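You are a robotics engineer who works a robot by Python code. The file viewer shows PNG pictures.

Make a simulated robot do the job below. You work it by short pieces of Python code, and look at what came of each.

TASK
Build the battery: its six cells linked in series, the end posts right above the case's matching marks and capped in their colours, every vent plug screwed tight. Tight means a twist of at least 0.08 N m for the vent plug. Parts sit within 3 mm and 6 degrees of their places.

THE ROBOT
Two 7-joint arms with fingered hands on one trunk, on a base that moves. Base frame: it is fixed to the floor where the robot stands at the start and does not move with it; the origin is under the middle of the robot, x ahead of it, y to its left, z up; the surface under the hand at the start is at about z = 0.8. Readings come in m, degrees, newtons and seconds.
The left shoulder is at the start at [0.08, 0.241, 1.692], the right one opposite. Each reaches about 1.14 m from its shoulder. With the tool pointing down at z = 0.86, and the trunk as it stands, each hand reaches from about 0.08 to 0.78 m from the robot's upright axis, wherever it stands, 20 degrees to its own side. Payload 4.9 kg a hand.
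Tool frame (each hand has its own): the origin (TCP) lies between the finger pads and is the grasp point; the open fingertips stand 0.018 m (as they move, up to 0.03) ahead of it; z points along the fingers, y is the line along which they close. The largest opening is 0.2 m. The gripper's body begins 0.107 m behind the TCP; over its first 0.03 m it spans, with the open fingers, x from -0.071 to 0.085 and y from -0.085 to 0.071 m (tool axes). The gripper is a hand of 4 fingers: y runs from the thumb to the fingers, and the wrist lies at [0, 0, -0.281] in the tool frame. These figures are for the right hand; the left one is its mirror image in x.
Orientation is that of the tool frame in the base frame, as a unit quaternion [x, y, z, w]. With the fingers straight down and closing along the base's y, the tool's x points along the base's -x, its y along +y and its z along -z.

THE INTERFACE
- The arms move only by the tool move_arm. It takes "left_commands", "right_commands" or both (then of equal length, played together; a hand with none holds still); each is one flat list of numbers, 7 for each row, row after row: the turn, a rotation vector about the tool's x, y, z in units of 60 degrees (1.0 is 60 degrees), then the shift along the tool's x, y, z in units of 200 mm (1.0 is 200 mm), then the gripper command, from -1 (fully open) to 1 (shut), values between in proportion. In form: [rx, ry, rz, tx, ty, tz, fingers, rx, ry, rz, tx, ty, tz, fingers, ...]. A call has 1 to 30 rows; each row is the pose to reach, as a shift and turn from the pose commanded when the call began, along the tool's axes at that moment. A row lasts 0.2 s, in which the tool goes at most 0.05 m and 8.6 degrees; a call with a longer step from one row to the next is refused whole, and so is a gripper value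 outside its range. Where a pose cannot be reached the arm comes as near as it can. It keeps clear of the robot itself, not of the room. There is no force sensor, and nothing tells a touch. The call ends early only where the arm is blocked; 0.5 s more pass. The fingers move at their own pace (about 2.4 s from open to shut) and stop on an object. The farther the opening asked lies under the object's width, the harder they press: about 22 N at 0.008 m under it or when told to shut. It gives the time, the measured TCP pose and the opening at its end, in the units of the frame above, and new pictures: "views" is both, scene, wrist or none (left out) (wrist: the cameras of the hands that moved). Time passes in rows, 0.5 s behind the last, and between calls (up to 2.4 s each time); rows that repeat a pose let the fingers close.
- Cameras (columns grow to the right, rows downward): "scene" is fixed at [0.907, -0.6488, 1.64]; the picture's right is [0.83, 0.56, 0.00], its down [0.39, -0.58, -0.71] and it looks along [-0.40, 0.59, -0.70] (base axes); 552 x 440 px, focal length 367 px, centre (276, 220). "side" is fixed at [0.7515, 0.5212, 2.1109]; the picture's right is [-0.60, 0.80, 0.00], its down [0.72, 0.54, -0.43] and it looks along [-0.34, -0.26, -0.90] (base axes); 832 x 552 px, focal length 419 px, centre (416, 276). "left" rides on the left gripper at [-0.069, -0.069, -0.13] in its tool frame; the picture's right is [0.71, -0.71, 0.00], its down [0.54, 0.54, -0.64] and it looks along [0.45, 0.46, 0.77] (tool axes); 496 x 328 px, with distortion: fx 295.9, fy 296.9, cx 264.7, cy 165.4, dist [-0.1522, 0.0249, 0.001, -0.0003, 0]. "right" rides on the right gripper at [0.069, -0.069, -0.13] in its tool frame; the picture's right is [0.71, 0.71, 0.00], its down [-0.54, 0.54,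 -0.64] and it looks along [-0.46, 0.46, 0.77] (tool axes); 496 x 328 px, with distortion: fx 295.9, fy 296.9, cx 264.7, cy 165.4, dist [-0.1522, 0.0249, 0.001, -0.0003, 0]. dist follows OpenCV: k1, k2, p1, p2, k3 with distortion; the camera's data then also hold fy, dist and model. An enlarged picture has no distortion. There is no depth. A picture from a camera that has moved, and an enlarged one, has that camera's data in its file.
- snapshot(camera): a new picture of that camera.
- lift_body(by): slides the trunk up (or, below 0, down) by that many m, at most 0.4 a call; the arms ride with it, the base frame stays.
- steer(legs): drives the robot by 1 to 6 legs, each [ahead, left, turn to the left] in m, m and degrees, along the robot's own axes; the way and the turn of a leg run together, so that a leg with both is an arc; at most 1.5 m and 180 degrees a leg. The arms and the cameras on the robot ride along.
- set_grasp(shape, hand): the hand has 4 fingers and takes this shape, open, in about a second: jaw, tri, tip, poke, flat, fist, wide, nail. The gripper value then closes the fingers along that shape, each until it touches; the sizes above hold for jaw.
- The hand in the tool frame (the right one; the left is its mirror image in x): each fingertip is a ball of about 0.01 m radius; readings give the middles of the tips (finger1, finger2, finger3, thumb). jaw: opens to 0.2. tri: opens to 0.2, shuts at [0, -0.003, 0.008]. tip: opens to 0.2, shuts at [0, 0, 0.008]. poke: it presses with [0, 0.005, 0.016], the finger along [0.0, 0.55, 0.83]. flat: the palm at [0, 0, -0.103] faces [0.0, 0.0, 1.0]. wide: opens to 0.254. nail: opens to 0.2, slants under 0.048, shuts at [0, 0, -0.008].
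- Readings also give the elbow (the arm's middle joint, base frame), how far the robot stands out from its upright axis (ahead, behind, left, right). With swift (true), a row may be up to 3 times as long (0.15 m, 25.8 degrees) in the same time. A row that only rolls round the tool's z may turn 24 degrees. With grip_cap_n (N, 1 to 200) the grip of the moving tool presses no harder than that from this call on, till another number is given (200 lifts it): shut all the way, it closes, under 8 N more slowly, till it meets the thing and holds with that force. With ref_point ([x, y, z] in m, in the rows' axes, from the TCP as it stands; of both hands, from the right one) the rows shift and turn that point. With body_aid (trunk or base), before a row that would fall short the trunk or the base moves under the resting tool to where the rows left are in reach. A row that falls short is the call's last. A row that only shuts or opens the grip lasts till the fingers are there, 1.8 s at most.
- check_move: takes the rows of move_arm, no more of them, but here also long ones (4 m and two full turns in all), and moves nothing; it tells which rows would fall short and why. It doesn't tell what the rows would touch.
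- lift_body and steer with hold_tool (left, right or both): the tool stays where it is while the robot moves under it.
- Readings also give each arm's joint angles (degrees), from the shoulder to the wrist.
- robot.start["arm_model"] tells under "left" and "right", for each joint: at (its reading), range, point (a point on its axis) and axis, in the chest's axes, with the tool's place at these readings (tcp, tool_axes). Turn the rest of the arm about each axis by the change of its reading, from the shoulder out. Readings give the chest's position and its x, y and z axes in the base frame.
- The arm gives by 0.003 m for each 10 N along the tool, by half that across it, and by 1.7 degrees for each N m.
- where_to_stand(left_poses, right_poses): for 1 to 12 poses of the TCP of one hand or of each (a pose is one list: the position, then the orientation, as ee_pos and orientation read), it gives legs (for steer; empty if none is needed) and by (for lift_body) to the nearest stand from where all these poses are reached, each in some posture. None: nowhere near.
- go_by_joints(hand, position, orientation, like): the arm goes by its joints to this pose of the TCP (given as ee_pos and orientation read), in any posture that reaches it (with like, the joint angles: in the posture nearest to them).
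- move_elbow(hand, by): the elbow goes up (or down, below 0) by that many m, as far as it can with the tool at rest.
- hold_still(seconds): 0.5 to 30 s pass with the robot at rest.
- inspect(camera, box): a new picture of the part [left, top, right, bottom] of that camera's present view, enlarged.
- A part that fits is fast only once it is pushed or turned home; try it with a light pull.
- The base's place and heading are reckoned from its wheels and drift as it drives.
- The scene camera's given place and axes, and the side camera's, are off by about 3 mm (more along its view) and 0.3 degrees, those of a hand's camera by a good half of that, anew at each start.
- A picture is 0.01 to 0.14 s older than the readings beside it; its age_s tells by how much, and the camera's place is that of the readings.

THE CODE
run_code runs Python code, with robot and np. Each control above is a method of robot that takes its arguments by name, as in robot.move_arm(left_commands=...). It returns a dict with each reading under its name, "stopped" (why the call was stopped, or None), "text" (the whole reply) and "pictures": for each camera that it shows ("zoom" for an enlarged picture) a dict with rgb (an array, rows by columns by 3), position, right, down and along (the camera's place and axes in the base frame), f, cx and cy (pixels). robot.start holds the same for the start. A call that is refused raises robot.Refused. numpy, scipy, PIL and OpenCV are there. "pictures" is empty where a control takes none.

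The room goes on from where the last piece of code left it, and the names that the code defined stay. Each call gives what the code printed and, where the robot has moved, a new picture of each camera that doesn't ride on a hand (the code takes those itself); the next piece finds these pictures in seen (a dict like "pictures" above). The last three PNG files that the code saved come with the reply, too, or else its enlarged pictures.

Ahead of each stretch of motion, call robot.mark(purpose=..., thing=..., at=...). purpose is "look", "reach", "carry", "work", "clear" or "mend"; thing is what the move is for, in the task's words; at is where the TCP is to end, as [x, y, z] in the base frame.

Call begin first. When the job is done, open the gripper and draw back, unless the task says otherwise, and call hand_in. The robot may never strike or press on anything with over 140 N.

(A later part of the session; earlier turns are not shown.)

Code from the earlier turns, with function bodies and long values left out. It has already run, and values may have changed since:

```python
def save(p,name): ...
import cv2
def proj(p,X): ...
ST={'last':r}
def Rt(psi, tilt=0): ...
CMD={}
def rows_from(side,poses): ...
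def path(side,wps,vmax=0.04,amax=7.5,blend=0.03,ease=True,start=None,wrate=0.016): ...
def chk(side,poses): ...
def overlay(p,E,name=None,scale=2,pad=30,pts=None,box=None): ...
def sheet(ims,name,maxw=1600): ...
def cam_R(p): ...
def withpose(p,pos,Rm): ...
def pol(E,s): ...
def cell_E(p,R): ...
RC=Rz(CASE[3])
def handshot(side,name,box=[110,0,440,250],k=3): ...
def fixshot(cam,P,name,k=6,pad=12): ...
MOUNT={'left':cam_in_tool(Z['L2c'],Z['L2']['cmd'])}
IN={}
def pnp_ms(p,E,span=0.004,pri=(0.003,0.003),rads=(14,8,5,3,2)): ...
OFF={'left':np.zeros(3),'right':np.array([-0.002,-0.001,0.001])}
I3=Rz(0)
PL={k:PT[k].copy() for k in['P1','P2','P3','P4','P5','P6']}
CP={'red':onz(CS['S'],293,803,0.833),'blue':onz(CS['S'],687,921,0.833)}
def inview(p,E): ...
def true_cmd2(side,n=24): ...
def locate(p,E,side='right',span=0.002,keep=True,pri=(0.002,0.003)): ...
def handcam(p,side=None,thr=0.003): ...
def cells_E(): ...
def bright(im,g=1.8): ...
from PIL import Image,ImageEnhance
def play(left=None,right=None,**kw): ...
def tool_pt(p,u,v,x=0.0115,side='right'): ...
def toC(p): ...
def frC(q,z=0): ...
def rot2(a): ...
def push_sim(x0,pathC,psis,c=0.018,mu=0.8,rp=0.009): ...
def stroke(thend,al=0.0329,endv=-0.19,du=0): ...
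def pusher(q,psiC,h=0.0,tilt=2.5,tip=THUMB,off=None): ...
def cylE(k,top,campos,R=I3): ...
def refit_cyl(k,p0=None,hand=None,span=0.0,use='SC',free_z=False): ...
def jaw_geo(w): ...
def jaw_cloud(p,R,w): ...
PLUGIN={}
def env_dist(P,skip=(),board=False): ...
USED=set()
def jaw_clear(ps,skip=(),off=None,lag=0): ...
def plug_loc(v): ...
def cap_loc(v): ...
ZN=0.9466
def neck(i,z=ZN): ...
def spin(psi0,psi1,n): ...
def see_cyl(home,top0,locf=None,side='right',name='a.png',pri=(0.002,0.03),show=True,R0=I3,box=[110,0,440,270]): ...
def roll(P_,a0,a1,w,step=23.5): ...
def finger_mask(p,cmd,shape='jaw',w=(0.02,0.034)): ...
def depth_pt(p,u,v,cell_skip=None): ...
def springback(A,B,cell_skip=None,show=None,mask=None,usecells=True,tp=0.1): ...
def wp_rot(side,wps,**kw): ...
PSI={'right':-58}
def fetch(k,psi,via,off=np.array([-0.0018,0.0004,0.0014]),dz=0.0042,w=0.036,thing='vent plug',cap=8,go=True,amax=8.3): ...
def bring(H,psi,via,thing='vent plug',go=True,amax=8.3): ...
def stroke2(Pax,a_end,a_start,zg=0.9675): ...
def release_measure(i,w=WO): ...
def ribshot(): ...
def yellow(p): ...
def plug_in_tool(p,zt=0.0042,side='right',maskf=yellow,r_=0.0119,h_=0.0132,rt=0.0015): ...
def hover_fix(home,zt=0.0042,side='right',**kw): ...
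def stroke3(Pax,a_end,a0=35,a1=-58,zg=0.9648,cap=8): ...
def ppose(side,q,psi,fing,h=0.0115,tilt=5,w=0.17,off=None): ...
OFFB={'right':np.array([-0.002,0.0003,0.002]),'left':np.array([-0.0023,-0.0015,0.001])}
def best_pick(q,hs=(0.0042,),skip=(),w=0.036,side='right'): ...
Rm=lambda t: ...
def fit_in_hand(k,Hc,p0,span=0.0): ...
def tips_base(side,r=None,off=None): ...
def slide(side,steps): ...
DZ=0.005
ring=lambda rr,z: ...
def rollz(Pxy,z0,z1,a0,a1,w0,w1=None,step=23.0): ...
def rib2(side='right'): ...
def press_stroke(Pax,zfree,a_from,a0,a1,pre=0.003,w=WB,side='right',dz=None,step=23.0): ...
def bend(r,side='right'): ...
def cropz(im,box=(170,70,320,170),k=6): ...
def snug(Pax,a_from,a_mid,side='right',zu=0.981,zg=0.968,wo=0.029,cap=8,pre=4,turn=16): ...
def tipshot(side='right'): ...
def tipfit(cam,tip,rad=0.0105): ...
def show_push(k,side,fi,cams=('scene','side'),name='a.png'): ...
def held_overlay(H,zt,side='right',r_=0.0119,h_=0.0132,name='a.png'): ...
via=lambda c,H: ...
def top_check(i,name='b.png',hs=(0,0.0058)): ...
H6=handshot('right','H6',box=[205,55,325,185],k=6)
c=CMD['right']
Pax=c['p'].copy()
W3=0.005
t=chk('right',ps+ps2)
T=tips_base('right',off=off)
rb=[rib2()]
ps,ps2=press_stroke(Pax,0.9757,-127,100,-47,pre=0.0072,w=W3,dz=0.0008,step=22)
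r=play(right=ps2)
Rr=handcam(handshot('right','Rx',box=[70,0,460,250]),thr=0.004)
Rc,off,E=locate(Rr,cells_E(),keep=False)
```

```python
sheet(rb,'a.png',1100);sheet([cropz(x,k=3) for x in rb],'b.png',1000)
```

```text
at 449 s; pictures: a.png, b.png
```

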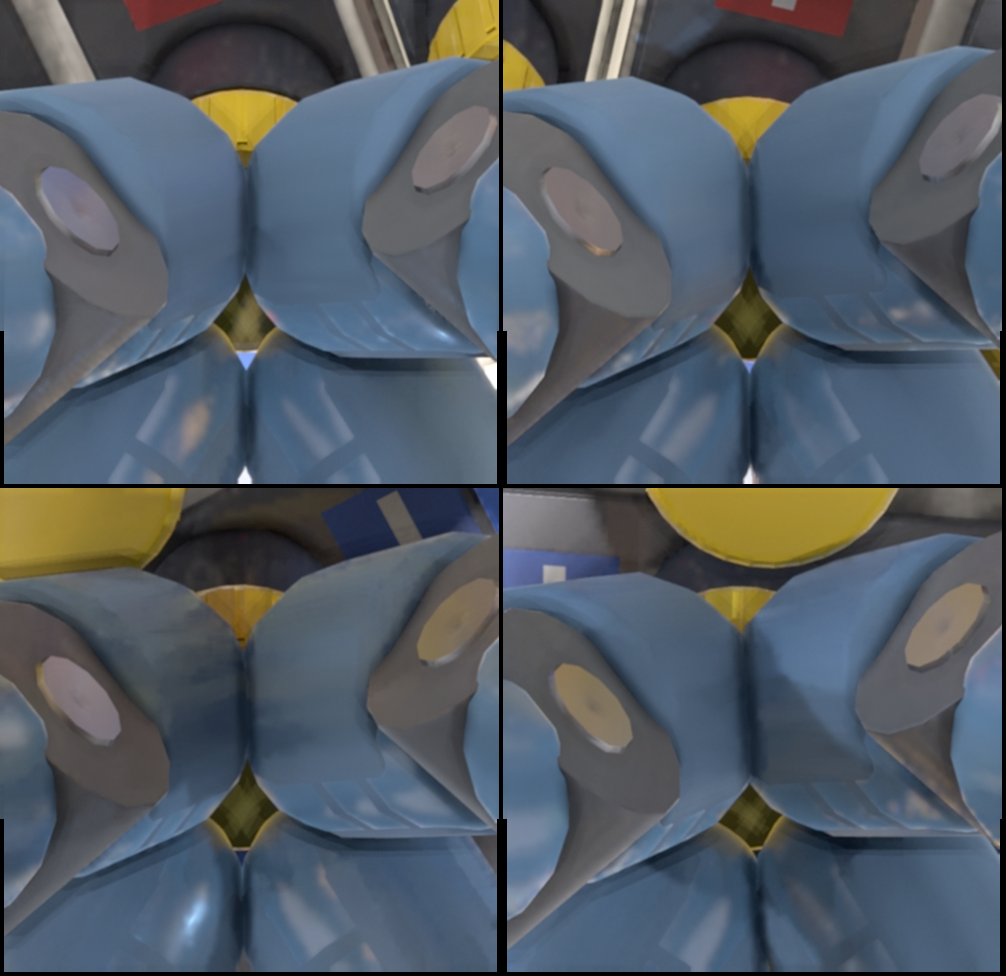

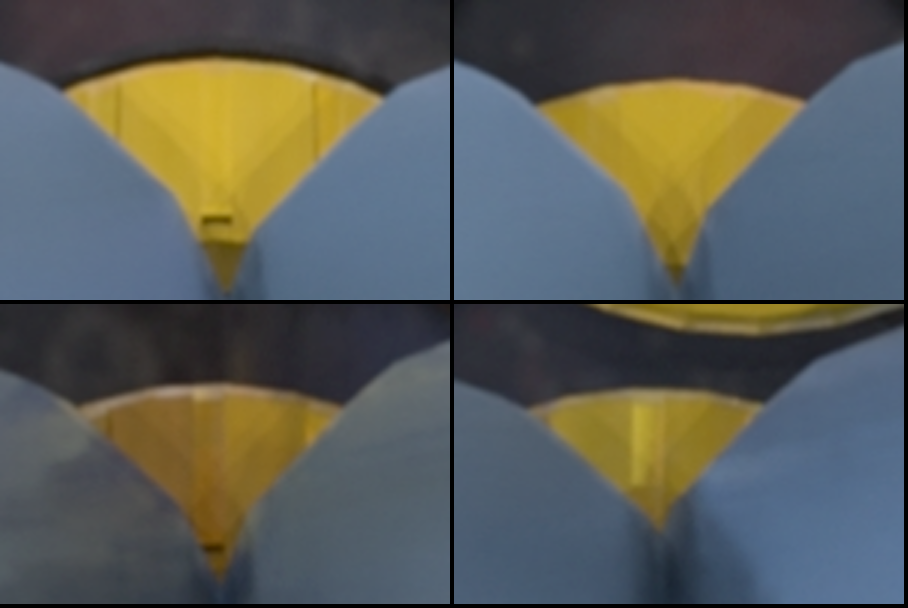

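```python
rb=snug(Pax,-47,-51,pre=4.5,turn=13.5,wo=0.028,cap=9)
Rr=handcam(handshot('right','Rx',box=[70,0,460,250]),thr=0.004);Rc,off,E=locate(Rr,cells_E(),keep=False)
T=tips_base('right',off=off);print('ball centres above home top',np.round((T[:,2]-ZN-0.0132)*1000,1))
print('to neighbours',np.round([np.linalg.norm(T[:,:2]-neck(j)[:2],axis=1)*1000 for j in(3,5)],1))
sheet(rb+[cropz(x,box=(170,110,330,220),k=3) for x in rb],'a.png',1010)
```

```text
t=450.9 right rows=6 pos=[0.6709 0.1685 0.9688] err_mm=[-1.   1.   0.8] rot_err=[-0.06 -0.15 -0.07] w=0.0172 j=[-39.5, 8.7, 3.4, 96.3, -0.7, -104.6, 82.3]
bend mm [ 0.2 -0.3  0.4 -0.5] mean -0.05 radius [17.9 19.3 18.  17.7]
t=452.0 right rows=3 pos=[0.6705 0.1689 0.9687] err_mm=[-1.4  1.4  2.7] rot_err=[-0.22 -0.06  0.38] w=0.018 j=[-40.4, 8.8, 4.3, 96.1, -1.0, -104.7, 95.5]
bend mm [1.3 2.  1.2 0. ] mean 1.12 radius [18.  18.7 18.2 17.2]
locate: d [-2.3  0.2  1.5] [-0.33  0.1   0.39] inl 0.29 tcp-cmd [-3.8  1.   3.1]
ball centres above home top [1.4 0.8 2.3 1.6]
to neighbours [[46.5 21.9 27.5 49.1]
 [23.4 47.  46.5 21.8]]
at 452 s; pictures: scene, side, a.png
```

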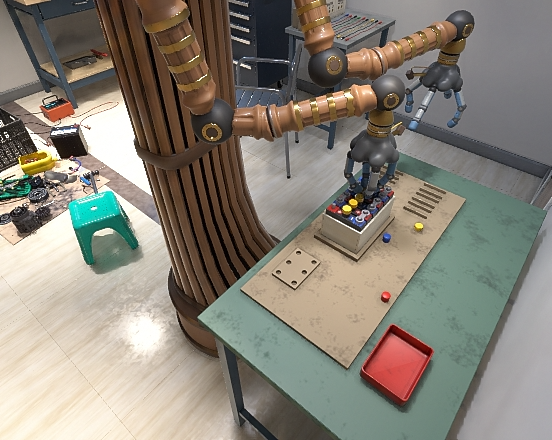

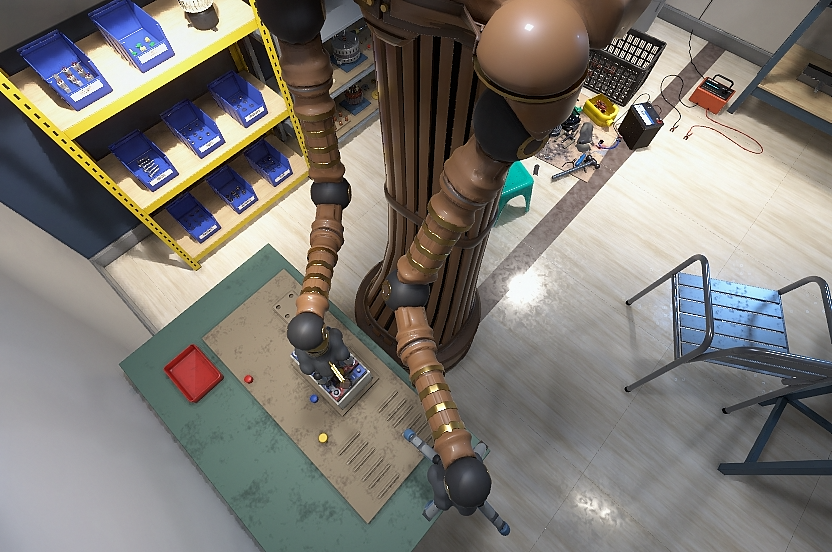

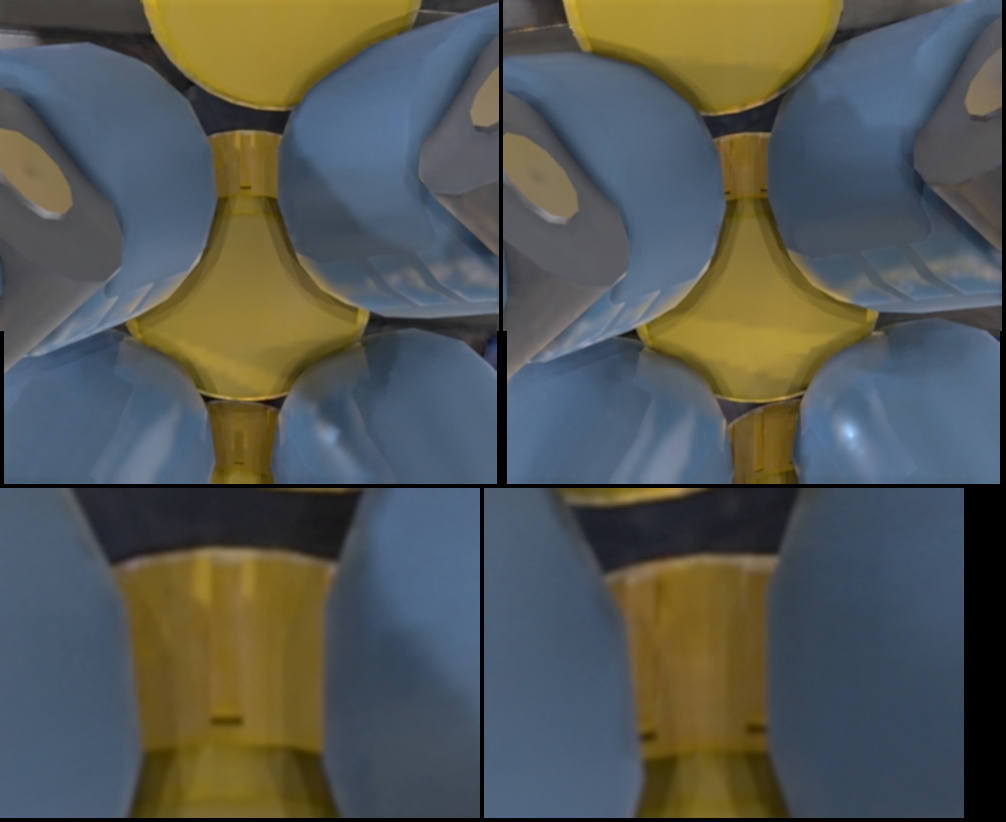

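```python
TA=tipshot()
x,x2=release_measure(4,w=0.0225)
print(ST['last']['right_fingertips']);bend(ST['last'])
TB=tipshot()
sheet([bright(np.asarray(t_['rgb']).astype(np.uint8),1.3) for t_ in(TA,TB)],'a.png',2000)
```

```text
t=453.1 right rows=1 pos=[0.6711 0.1669 0.9684] err_mm=[-0.8 -0.6  2.4] rot_err=[-0.11 -0.03  0.02] w=0.0215 j=[-40.4, 8.7, 4.3, 96.1, -1.0, -104.6, 95.7]
n 205 107 inl 173 90 shift mm [-0.21 -0.14 -0.64] rot deg [-0.016  0.008 -0.157] +- 0.007 => twist Nm 0.092 push N 2.1
n 0 107 inl 0 92 shift mm [-0.1   0.01 -0.54] rot deg [-0.028  0.04  -0.197] +- 0.014 => twist Nm 0.116 push N 1.8
[[0.0208, -0.0014, 0.0088], [0.0017, 0.021, 0.0081], [-0.02, 0.0011, 0.007], [0.0001, -0.0188, 0.0079]]
bend mm [ 1.4  1.7  1.1 -0.1] mean 1.02 radius [20.8 21.1 20.  18.8]
at 453 s; pictures: scene, side, c.png, a.png
```

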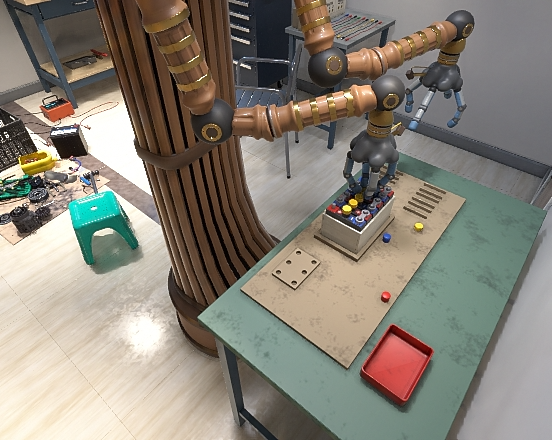

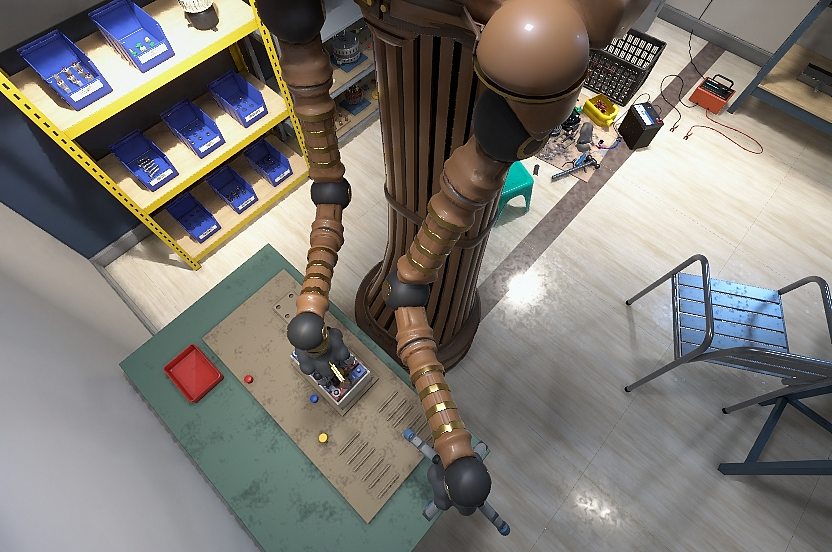

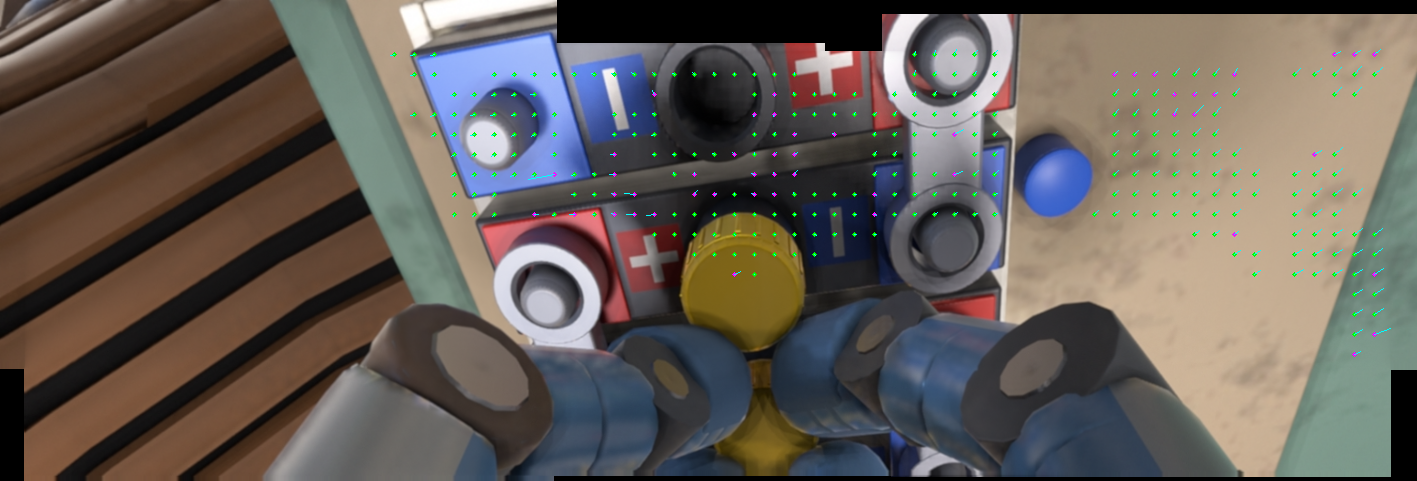

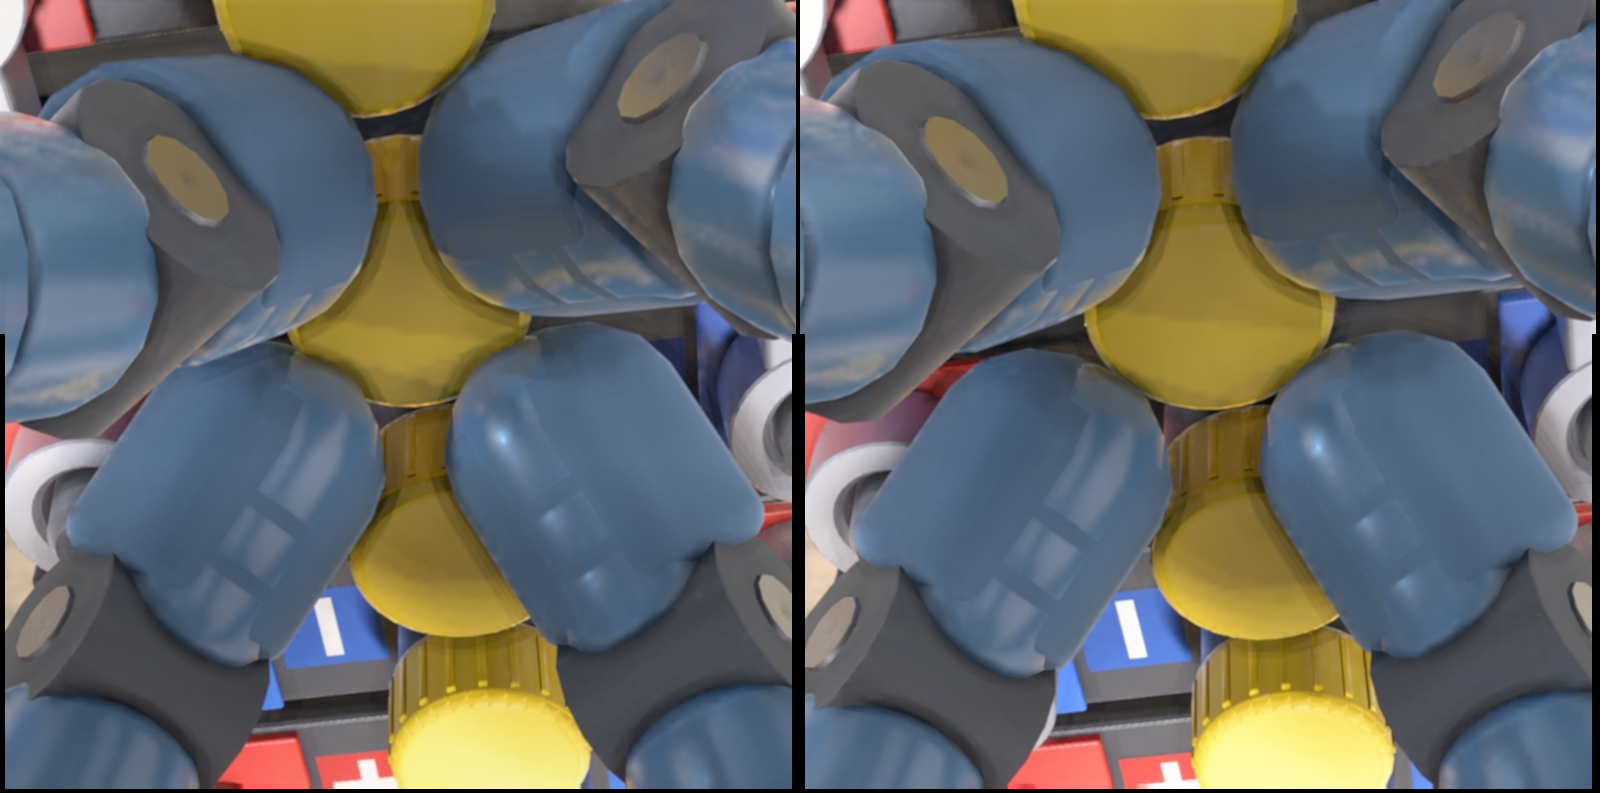

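```python
PLUGIN[4]=ZN+0.0132
pr,ims=refit_cyl('red',use='SC');p4,ims2=refit_cyl('P4',use='SC');pb,ims3=refit_cyl('blue',use='SC');sheet(ims+ims2+ims3,'a.png')
_jaw_cloud0=jaw_cloud
def jaw_clear2(side,ps,skip=(),lag=0):
    out=[]
    for i,(p,R,w) in enumerate(ps):
        d=[]
        for w_ in {w,ps[max(0,i-lag)][2]}:
            P,rr=jaw_cloud(p+OFF[side],R,max(w_,0.02))
            if side=='left':P[-1]=p+OFF[side]+R.apply([-0.069,-0.069,-0.135])
            d.append((env_dist(P,skip)-rr).min())
        out.append(min(d))
    return np.round(np.array(out)*1000).astype(int)
print(MOUNT['left'][0],MOUNT['right'][0],OFF)
print(robot.start['arm_model']['left'] if False else '')
```

```text
red [ 0.846  -0.0427  0.8364] moved [ 0.5 -0.7  0. ] inl 0.94 case [ 0.1965 -0.1744]
P4 [0.8342 0.252  0.8366] moved [ 0.4 -0.6  0. ] inl 0.93 case [0.1542 0.1175]
blue [0.7692 0.156  0.8364] moved [ 0.4 -0.7  0. ] inl 0.95 case [0.0995 0.0153]
[-0.0661 -0.0667 -0.1296] [ 0.0682 -0.068  -0.13  ] {'left': array([-0.0024, -0.0015,  0.001 ]), 'right': array([-0.0015,  0.0008,  0.0016])}
at 453 s; pictures: a.png
```

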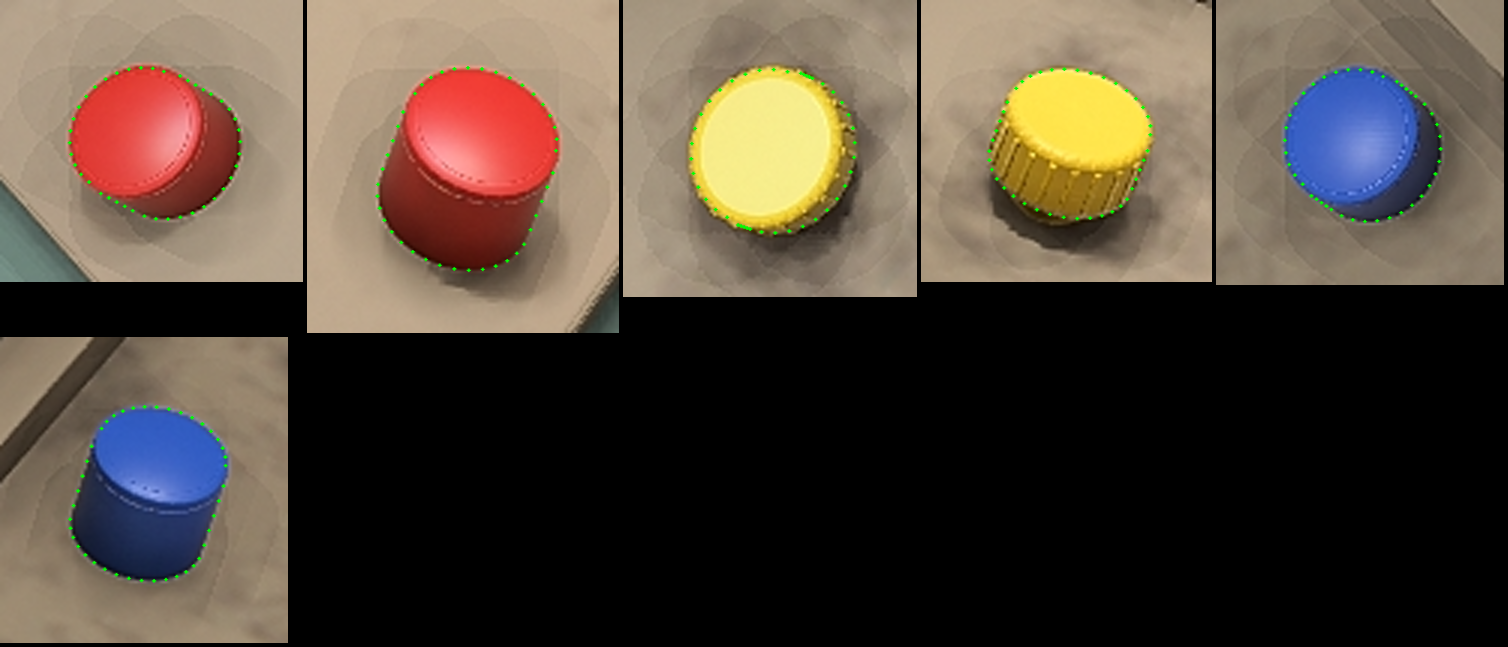

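```python
robot.mark(purpose='reach',thing='vent plug',at=(PL['P4']+[0,0,0.027]).tolist())
r=robot.set_grasp(shape='jaw',hand='left');ST['last']=r;CMD['left']['w']=0.2;PSI['left']=-6
print(r['left_ee_pos'],r['left_fingertips'],r['left_joint angles'])
pl_,Rl_=true_cmd2('left')
c=CMD['right'];HR=CP['red']+[0,0,0.027]-OFFB['right']
psR=[(c['p']+[0,0,0.005],Rt(-55),0.0235),(c['p']+[0,0,0.016],Rt(-53),0.029)]
e=dict(p=psR[-1][0],R=psR[-1][1],w=0.029)
psR+=path('right',[(np.r_[c['p'][:2]*0.93+HR[:2]*0.07,0.997],Rt(-53),0.036),(np.r_[c['p'][:2]*0.42+HR[:2]*0.58,0.985],Rt(-52),0.036),(HR+[-0.008,0.01,0.04],Rt(-51),0.036),(HR,Rt(-51),0.036)],start=e,vmax=0.03,amax=8.3,blend=0.018)
cl_=CMD['left'];HL=PL['P4']+[0,0,0.027]-OFF['left']
psL=wp_rot('left',[(np.r_[cl_['p'][:2]*0.25+HL[:2]*0.75,0.96],72,0.05),(HL+[-0.003,0.008,0.035],96,0.036),(HL,100,0.036)],vmax=0.034,amax=8.0,blend=0.018)
def chk2(L,R_):
    n=max(len(L),len(R_));L=L+[L[-1]]*(n-len(L));R_=R_+[R_[-1]]*(n-len(R_))
    return robot.check_move(left_commands=rows_from('left',L[:30]),right_commands=rows_from('right',R_[:30]))['text']
print(len(psR),jaw_clear2('right',psR,lag=2));print(len(psL),jaw_clear2('left',psL,lag=2));print(chk2(psL,psR))
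```

```text
[0.7095, 0.6014, 1.0105] [[-0.1112, -0.0002, 0.0101], [0.0005, 0.1091, 0.0092], [0.1106, 0.0005, 0.008], [-0.0001, -0.1092, 0.0089]] [-28.8, 27.3, 78.5, 100.2, -27.3, -104.4, -61.5]
left 24 25 res [0.1174 0.1887 0.0901] mean tip [ 0.0001 -0.0001  0.0091] dp [0.0183 0.0104 0.2225] dR [-0.002   0.0189 -0.0316]
15 [ 0  8 13 19 20 24 27 40 45 49 58 65 45 22 14]
15 [233 210 188 176 167 151 124  98  77  64  60  53  29  17  15]
every row is in reach
left fingertips at the last pose, as now bent (base frame): [[0.945, 0.273, 0.853], [0.817, 0.361, 0.854], [0.727, 0.235, 0.855], [0.855, 0.147, 0.854]]
right fingertips at the last pose, as now bent (base frame): [[0.863, -0.028, 0.854], [0.862, -0.057, 0.854], [0.832, -0.056, 0.855], [0.835, -0.028, 0.854]]
at 454 s; pictures: scene, side
```

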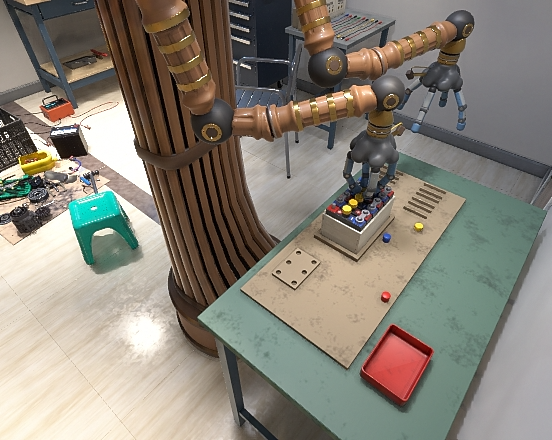

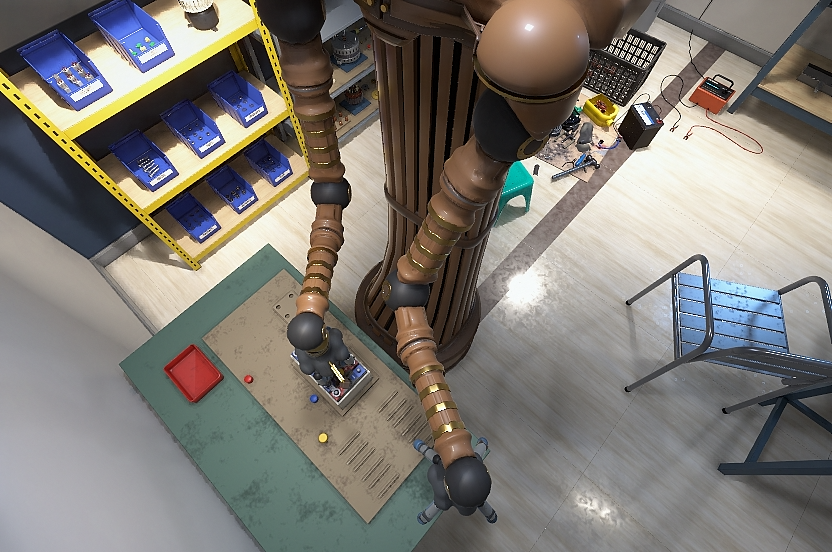

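```python
robot.mark(purpose='reach',thing='red cap and vent plug',at=HR.tolist())
r=play(left=psL,right=psR);PSI['right']=-51;PSI['left']=100;print(r['left_fingertips'],r['right_fingertips'],r['left_elbow'],r['right_elbow'])
H=handshot('right','Hv',box=[130,20,420,260],k=3);Hc=handcam(H,thr=0.004)
prh,E=fit_in_hand('red',Hc,CP['red'],0.005)
HL_=handshot('left','HL',box=[130,20,420,260],k=3);HLc=handcam(HL_,thr=0.004)
p4h,E4=fit_in_hand('P4',HLc,PL['P4'],0.006)
print('red seen - known',np.round((prh-CP['red'])*1000,1),'P4 seen - known',np.round((p4h-PL['P4'])*1000,1))
sheet([bright(overlay(Hc,E,scale=1.1,pad=200),1.3),bright(overlay(HLc,E4,scale=1.1,pad=200),1.3)],'a.png')
```

```text
t=458.1 left rows=15 pos=[0.8374 0.254  0.8627] err_mm=[ 1.2 -0.1  0.1] rot_err=[ 0.    0.   -0.13] w=0.0361 j=[-51.4, 51.0, 103.8, 69.2, -55.0, -66.4, 69.9]
t=458.1 right rows=15 pos=[ 0.8481 -0.0418  0.8609] err_mm=[ 0.7  0.5 -0.5] rot_err=[ 0.07  0.15 -0.21] w=0.036 j=[-19.7, 20.6, 15.2, 65.8, -5.3, -85.6, 56.8]
[[-0.0283, -0.0012, 0.0084], [-0.0005, 0.0265, 0.0081], [0.0282, -0.0001, 0.0082], [-0.0006, -0.028, 0.0087]] [[0.0272, 0.0, 0.0082], [0.0, 0.0283, 0.0078], [-0.0275, 0.0003, 0.008], [0.0001, -0.0274, 0.0077]] [0.4947, 0.1024, 1.3299] [0.4404, -0.0839, 1.2143]
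red [ 0.8468 -0.041   0.8364] inl 0.64 case [ 0.1972 -0.1726]
P4 [0.834  0.2519 0.8366] inl 0.71 case [0.154  0.1174]
red seen - known [1.4 1.  0. ] P4 seen - known [ 0.2 -0.7  0. ]
at 458 s; pictures: scene, side, a.png
```

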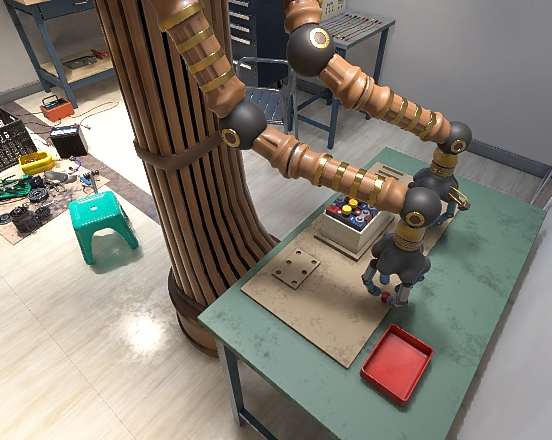

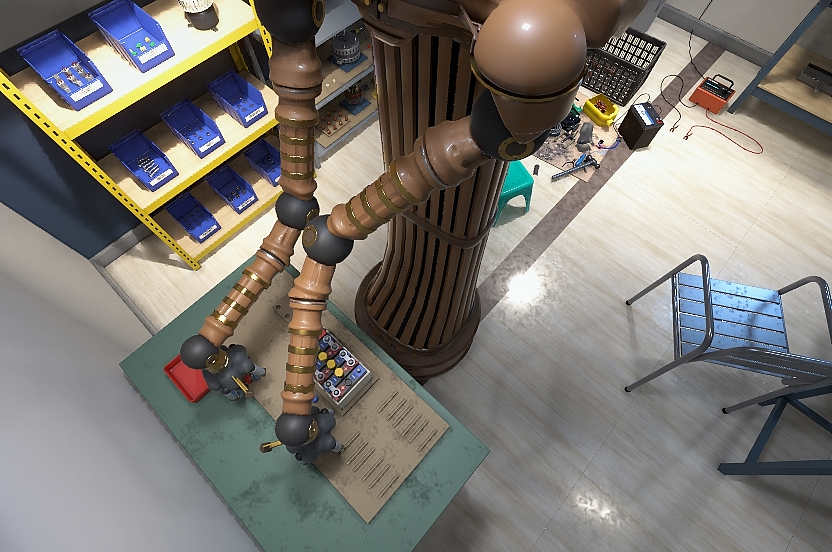

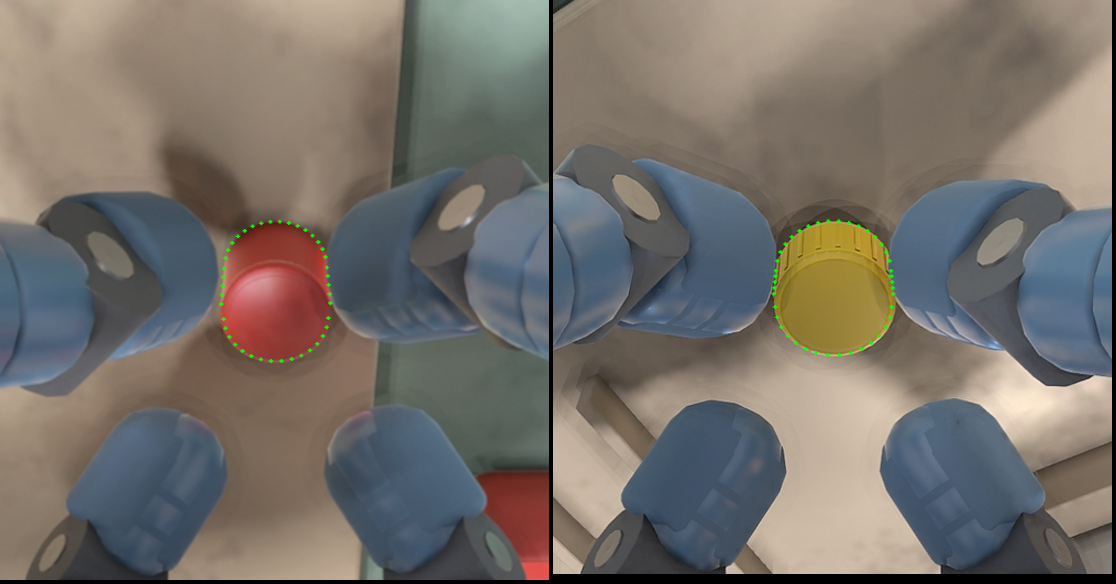

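```python
DZC=0.002
gR=np.array([0.8466,-0.0415,0.8364+DZC])-np.array([-0.0015,0.0008,0.0014])
gL=np.array([0.8340,0.2521,0.8366+DZ])-OFF['left']
psR=[(gR+[0,0,z],Rt(-51),0.036) for z in(0.018,0.009,0.002,0)]+[(gR,Rt(-51),0.0)]
psL=[(gL+[0,0,z],Rt(100),0.036) for z in(0.017,0.009,0.002,0)]+[(gL,Rt(100),0.0)]
print(chk2(psL,psR).split('\n')[0])
robot.mark(purpose='reach',thing='red cap and vent plug',at=gL.tolist())
r=play(left=psL,right=psR,grip_cap_n=8);print(r['left_fingertips'],r['right_fingertips']);USED|={'P4','red'}
H=handshot('right','Hv',box=[170,40,370,220],k=4);held_overlay(H,DZC,r_=0.011,h_=0.020,name='a.png')
H=handshot('left','HLv',box=[160,40,360,220],k=4);held_overlay(H,DZ,side='left',name='b.png')
c=CMD['left'];Hn=neck(6,0.9755)-np.r_[OFF['left'][:2],0]
psL=wp_rot('left',[(c['p']+[0,0,0.035],101,0.0),(np.r_[c['p'][:2]*0.75+Hn[:2]*0.25,0.965],112,0.0),(np.r_[c['p'][:2]*0.3+Hn[:2]*0.7,0.997],124,0.0),(Hn+[0,0,0.016],129,0.0),(Hn,129,0.0)],vmax=0.033,amax=8.3,blend=0.018)
print(len(psL),jaw_clear2('left',psL));print(chk('left',psL))
print(chk('left',psL+rollz(Hn,0.985,0.985,129,180,0.0)).split('\n')[0])
```

```text
every row is in reach
t=460.8 left rows=5 pos=[0.8371 0.2541 0.8399] err_mm=[ 0.7  0.5 -0.7] rot_err=[ 0.01 -0.11 -0.13] w=0.0189 j=[-49.8, 49.5, 103.3, 65.4, -54.8, -64.3, 71.5]
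t=460.8 right rows=5 pos=[ 0.849  -0.0421  0.8362] err_mm=[ 0.9  0.2 -0.8] rot_err=[ 0.22  0.08 -0.36] w=0.0184 j=[-19.1, 21.5, 15.2, 61.1, -5.5, -81.8, 56.8]
[[-0.0191, -0.0004, 0.0085], [-0.0007, 0.0204, 0.008], [0.0196, -0.0011, 0.0081], [0.0004, -0.0197, 0.0083]] [[0.0166, 0.0002, 0.0078], [-0.0002, 0.0182, 0.0078], [-0.0192, -0.0004, 0.0074], [0.0003, -0.0177, 0.0068]]
10 [21 24 23 26 28 20 25 22 11  4]
every row is in reach
left fingertips at the last pose, as now bent (base frame): [[0.694, 0.246, 0.968], [0.667, 0.249, 0.968], [0.665, 0.221, 0.968], [0.692, 0.219, 0.968]]
every row is in reach
at 461 s; pictures: scene, side, a.png, b.png
```

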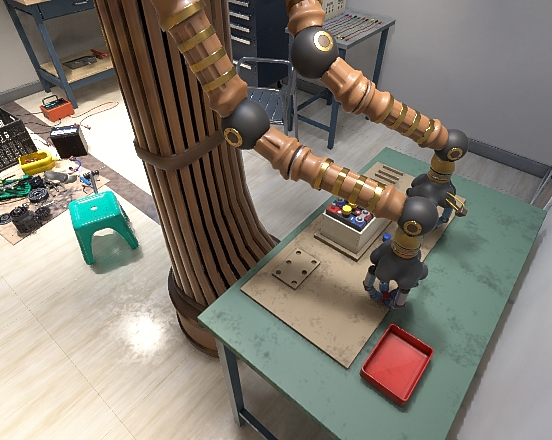

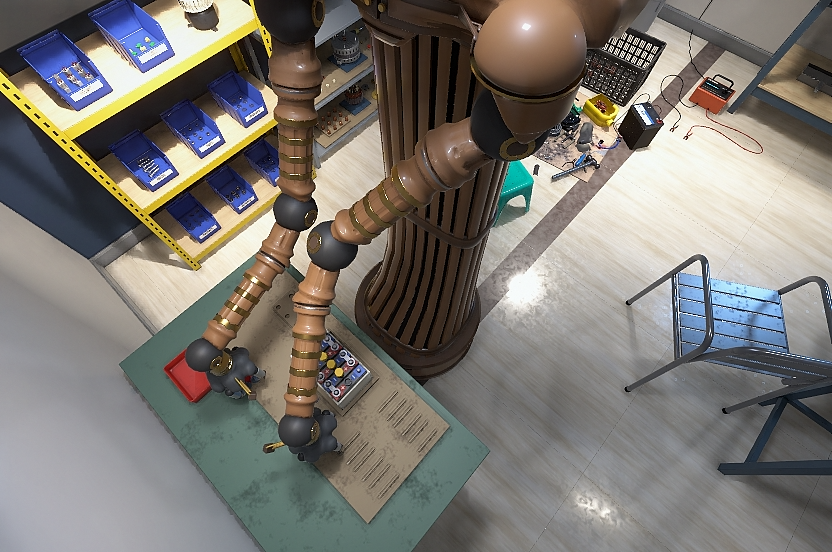

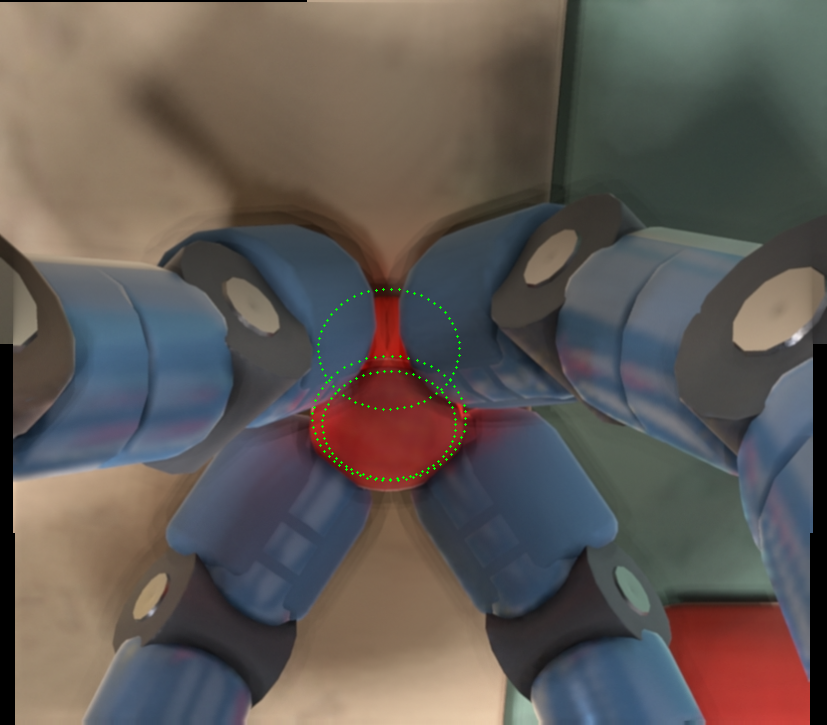

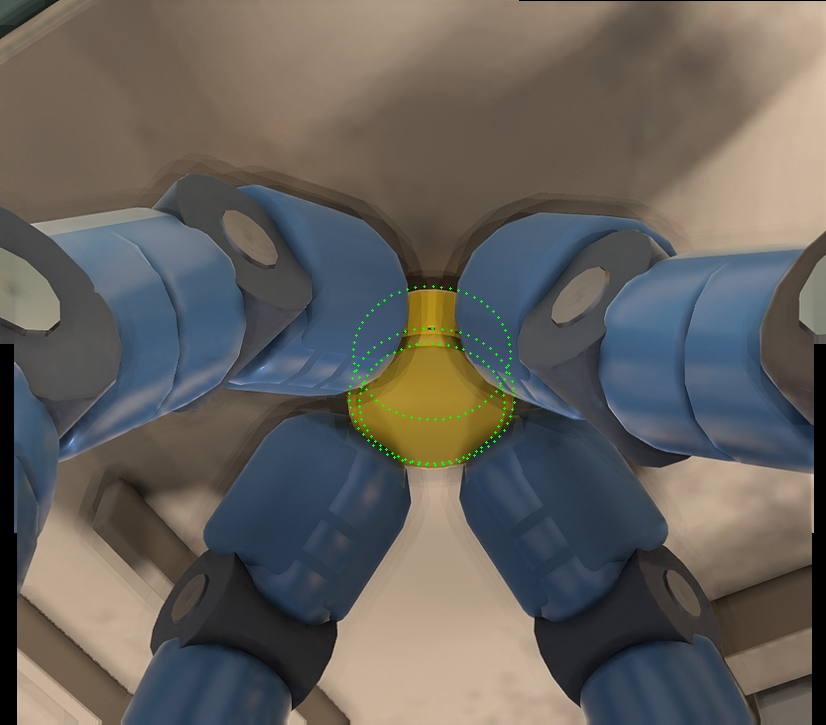

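```python
robot.mark(purpose='carry',thing='vent plug',at=Hn.tolist())
r=play(left=psL);PSI['left']=129;print(r['left_fingertips'],r['left_elbow'],r["left joints allow a turn about the tool's z of"] if "left joints allow a turn about the tool's z of" in r else '')
top,off,q=hover_fix(neck(6,ZN+0.0132),zt=DZ,side='left')
H=handshot('left','HLv',box=[160,40,360,220],k=4);held_overlay(H,DZ,side='left',name='a.png')
top_check(6,'c.png',hs=(0,0.0115))
```

```text
t=463.9 left rows=10 pos=[0.6813 0.2333 0.9748] err_mm=[ 1.6 -0.5 -0.7] rot_err=[-0.25  0.03  0.15] w=0.0197 j=[-84.0, 48.2, 112.7, 108.8, -43.3, -86.6, 94.2]
[[-0.0191, -0.0004, 0.0085], [-0.0007, 0.0204, 0.008], [0.0191, 0.0001, 0.0073], [-0.0001, -0.0176, 0.0071]] [0.3263, 0.0223, 1.3114] [300.0, 0.0]
locate: d [ 0.2  2.  -0.8] [-0.12  0.11  0.05] inl 0.22 tcp-cmd [-2.2  0.5  0.2]
plug in tool [0.  0.4] res [ 0.5 -0.5 -0.4  0.4]
top vs home [-0.3  2.3 10.9]
at 464 s; pictures: scene, side, b.png, a.png, c.png
```

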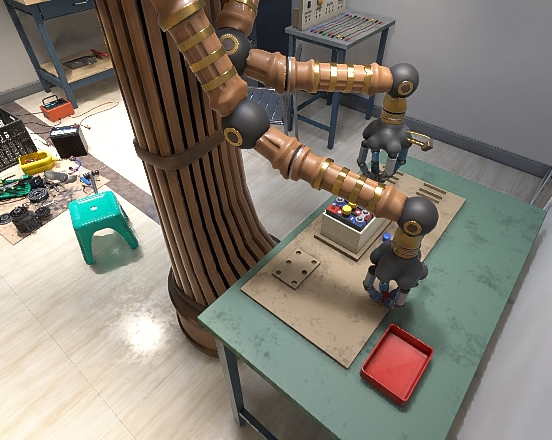

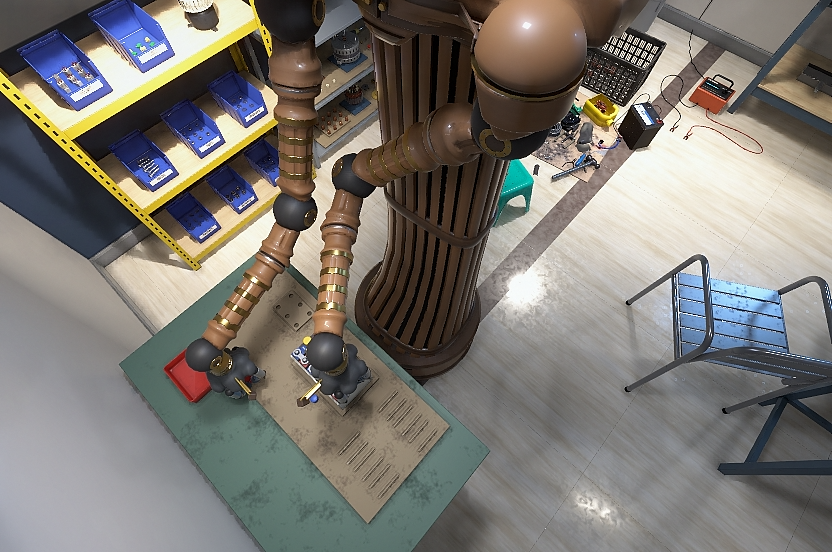

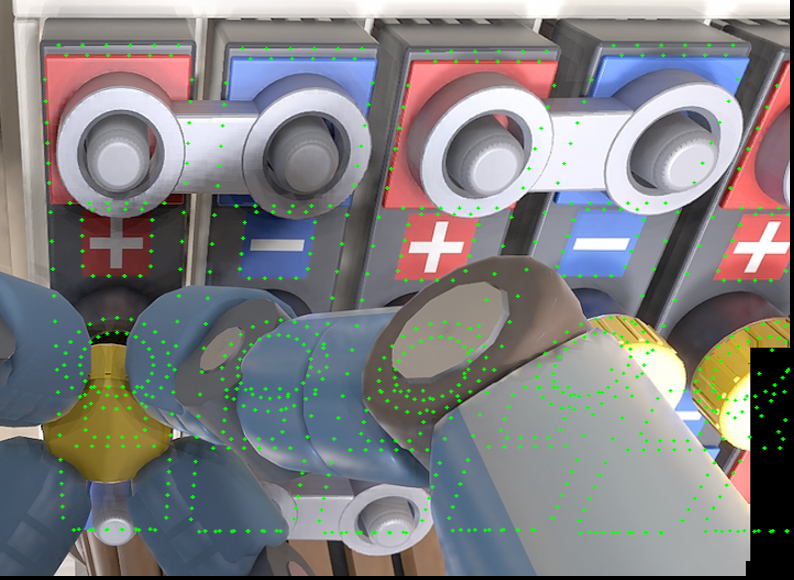

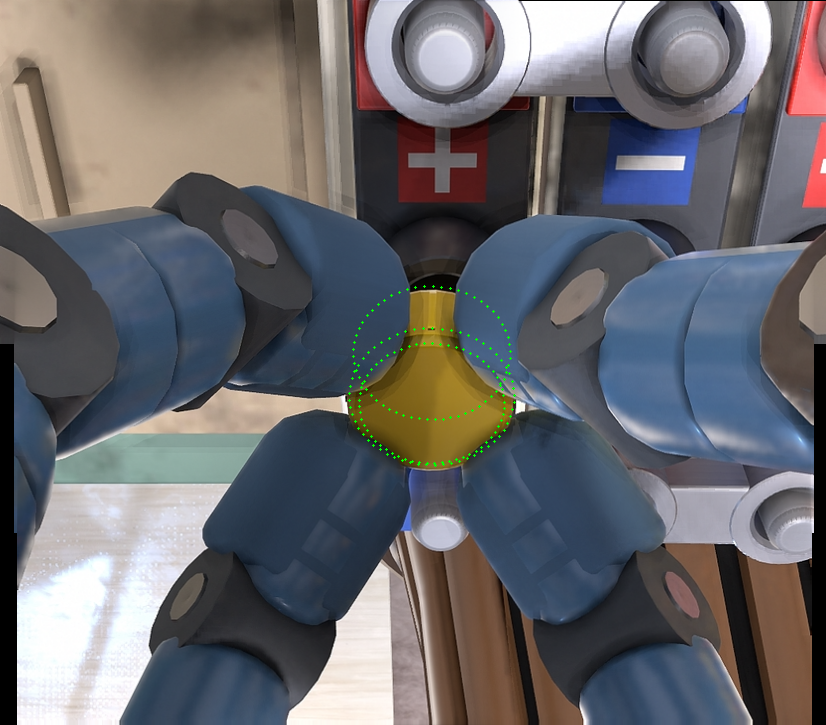

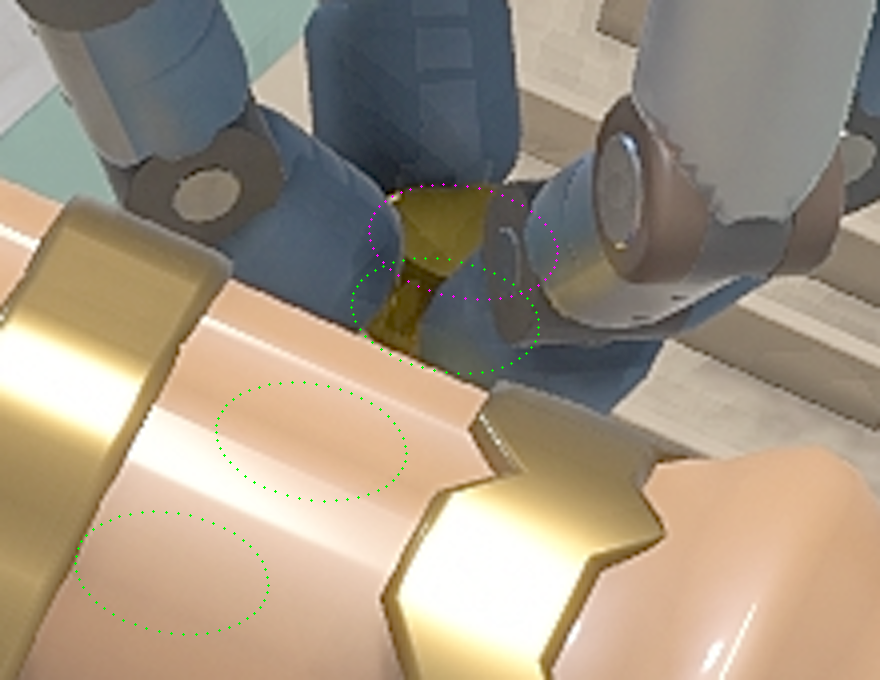

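```python
def fmask(p,side,w):
    c=CMD[side];H_,W_=p['rgb'].shape[:2];m=np.zeros((H_,W_),np.uint8);a,b=MOUNT[side];cam=withpose(p,a,b.as_matrix())
    P,rr=jaw_cloud(np.zeros(3),I3,w)
    for q,r_ in zip(P[:-1],rr[:-1]):
        zc=(q-cam['position'])@cam['along']
        if zc>0.02:
            u=proj(cam,q[None])[0];cv2.circle(m,(int(np.clip(u[0],-5e3,5e3)),int(np.clip(u[1],-5e3,5e3))),int(p['f']*(r_*1.2+0.002)/zc),255,-1)
    u=proj(cam,np.array([[0,0,0.012]]))[0];cv2.circle(m,(int(u[0]),int(u[1])),int(p['f']*0.017/0.17),255,-1)
    return m
def local_fix(side,cells,q,home,w=0.02,name='b.png',box=[70,0,460,250]):
    """camera from the given cells only; q: point in the tool frame"""
    Rr=handcam(handshot(side,'Rx',box=box),thr=0.004);E=inview(Rr,pol(np.vstack([cell_E(*IN[i]) for i in cells]),0));m=fmask(Rr,side,w)
    u=proj(Rr,E[:,:3]).astype(int);E=E[m[u[:,1],u[:,0]]==0]
    pc,t,inl=pnp_ms(Rr,E,span=0.0015,pri=(0.0015,0.002));a,b=MOUNT[side]
    Pw=pc['position']+cam_R(pc)@b.inv().apply(np.array(q)-a)
    print('d',np.round(t[:3]*1000,1),np.round(np.degrees(t[3:]),2),'inl',round(inl,2),'point vs home',np.round(RC.inv().apply(Pw-home)*1000,1))
    sheet([bright(overlay(pc,E,scale=1.6,pad=60),1.3)],name);return Pw,pc
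Pw,pc=local_fix('left',[6],q,neck(6,ZN+0.0132),name='a.png')
Pw,pc=local_fix('left',[4,5,6],q,neck(6,ZN+0.0132))
c=CMD['left'];P_=c['p']
for a1 in(150,170,190):print(a1,chk('left',rollz(P_,0.986,0.986,129,a1,0.0)).split('\n')[0])
for a1 in(-140,-160,-175,-190):print(a1,chk('left',rollz(P_,0.978,0.978,129,a1,0.0)).split('\n')[0])
```

```text
d [0.6 1.4 0.8] [-0.    0.   -0.01] inl 0.51 point vs home [ 0.2  1.7 12.5]
d [-0.1  1.  -0.9] [ 0.01  0.03 -0.08] inl 0.51 point vs home [-0.5  1.4 10.8]
150 every row is in reach
170 every row is in reach
190 every row is in reach
-140 every row is in reach
-160 every row is in reach
-175 every row is in reach
-190 left hand would fall short: row 15 (row 15: joint 1, 7 at its end (1 is at the shoulder); short by 0.002 m and 9.0 degrees; another posture of the arm reaches the last pose; with body_aid the robot looks for a place from which the rows are in reach)
at 464 s; pictures: scene, side, a.png, b.png
```

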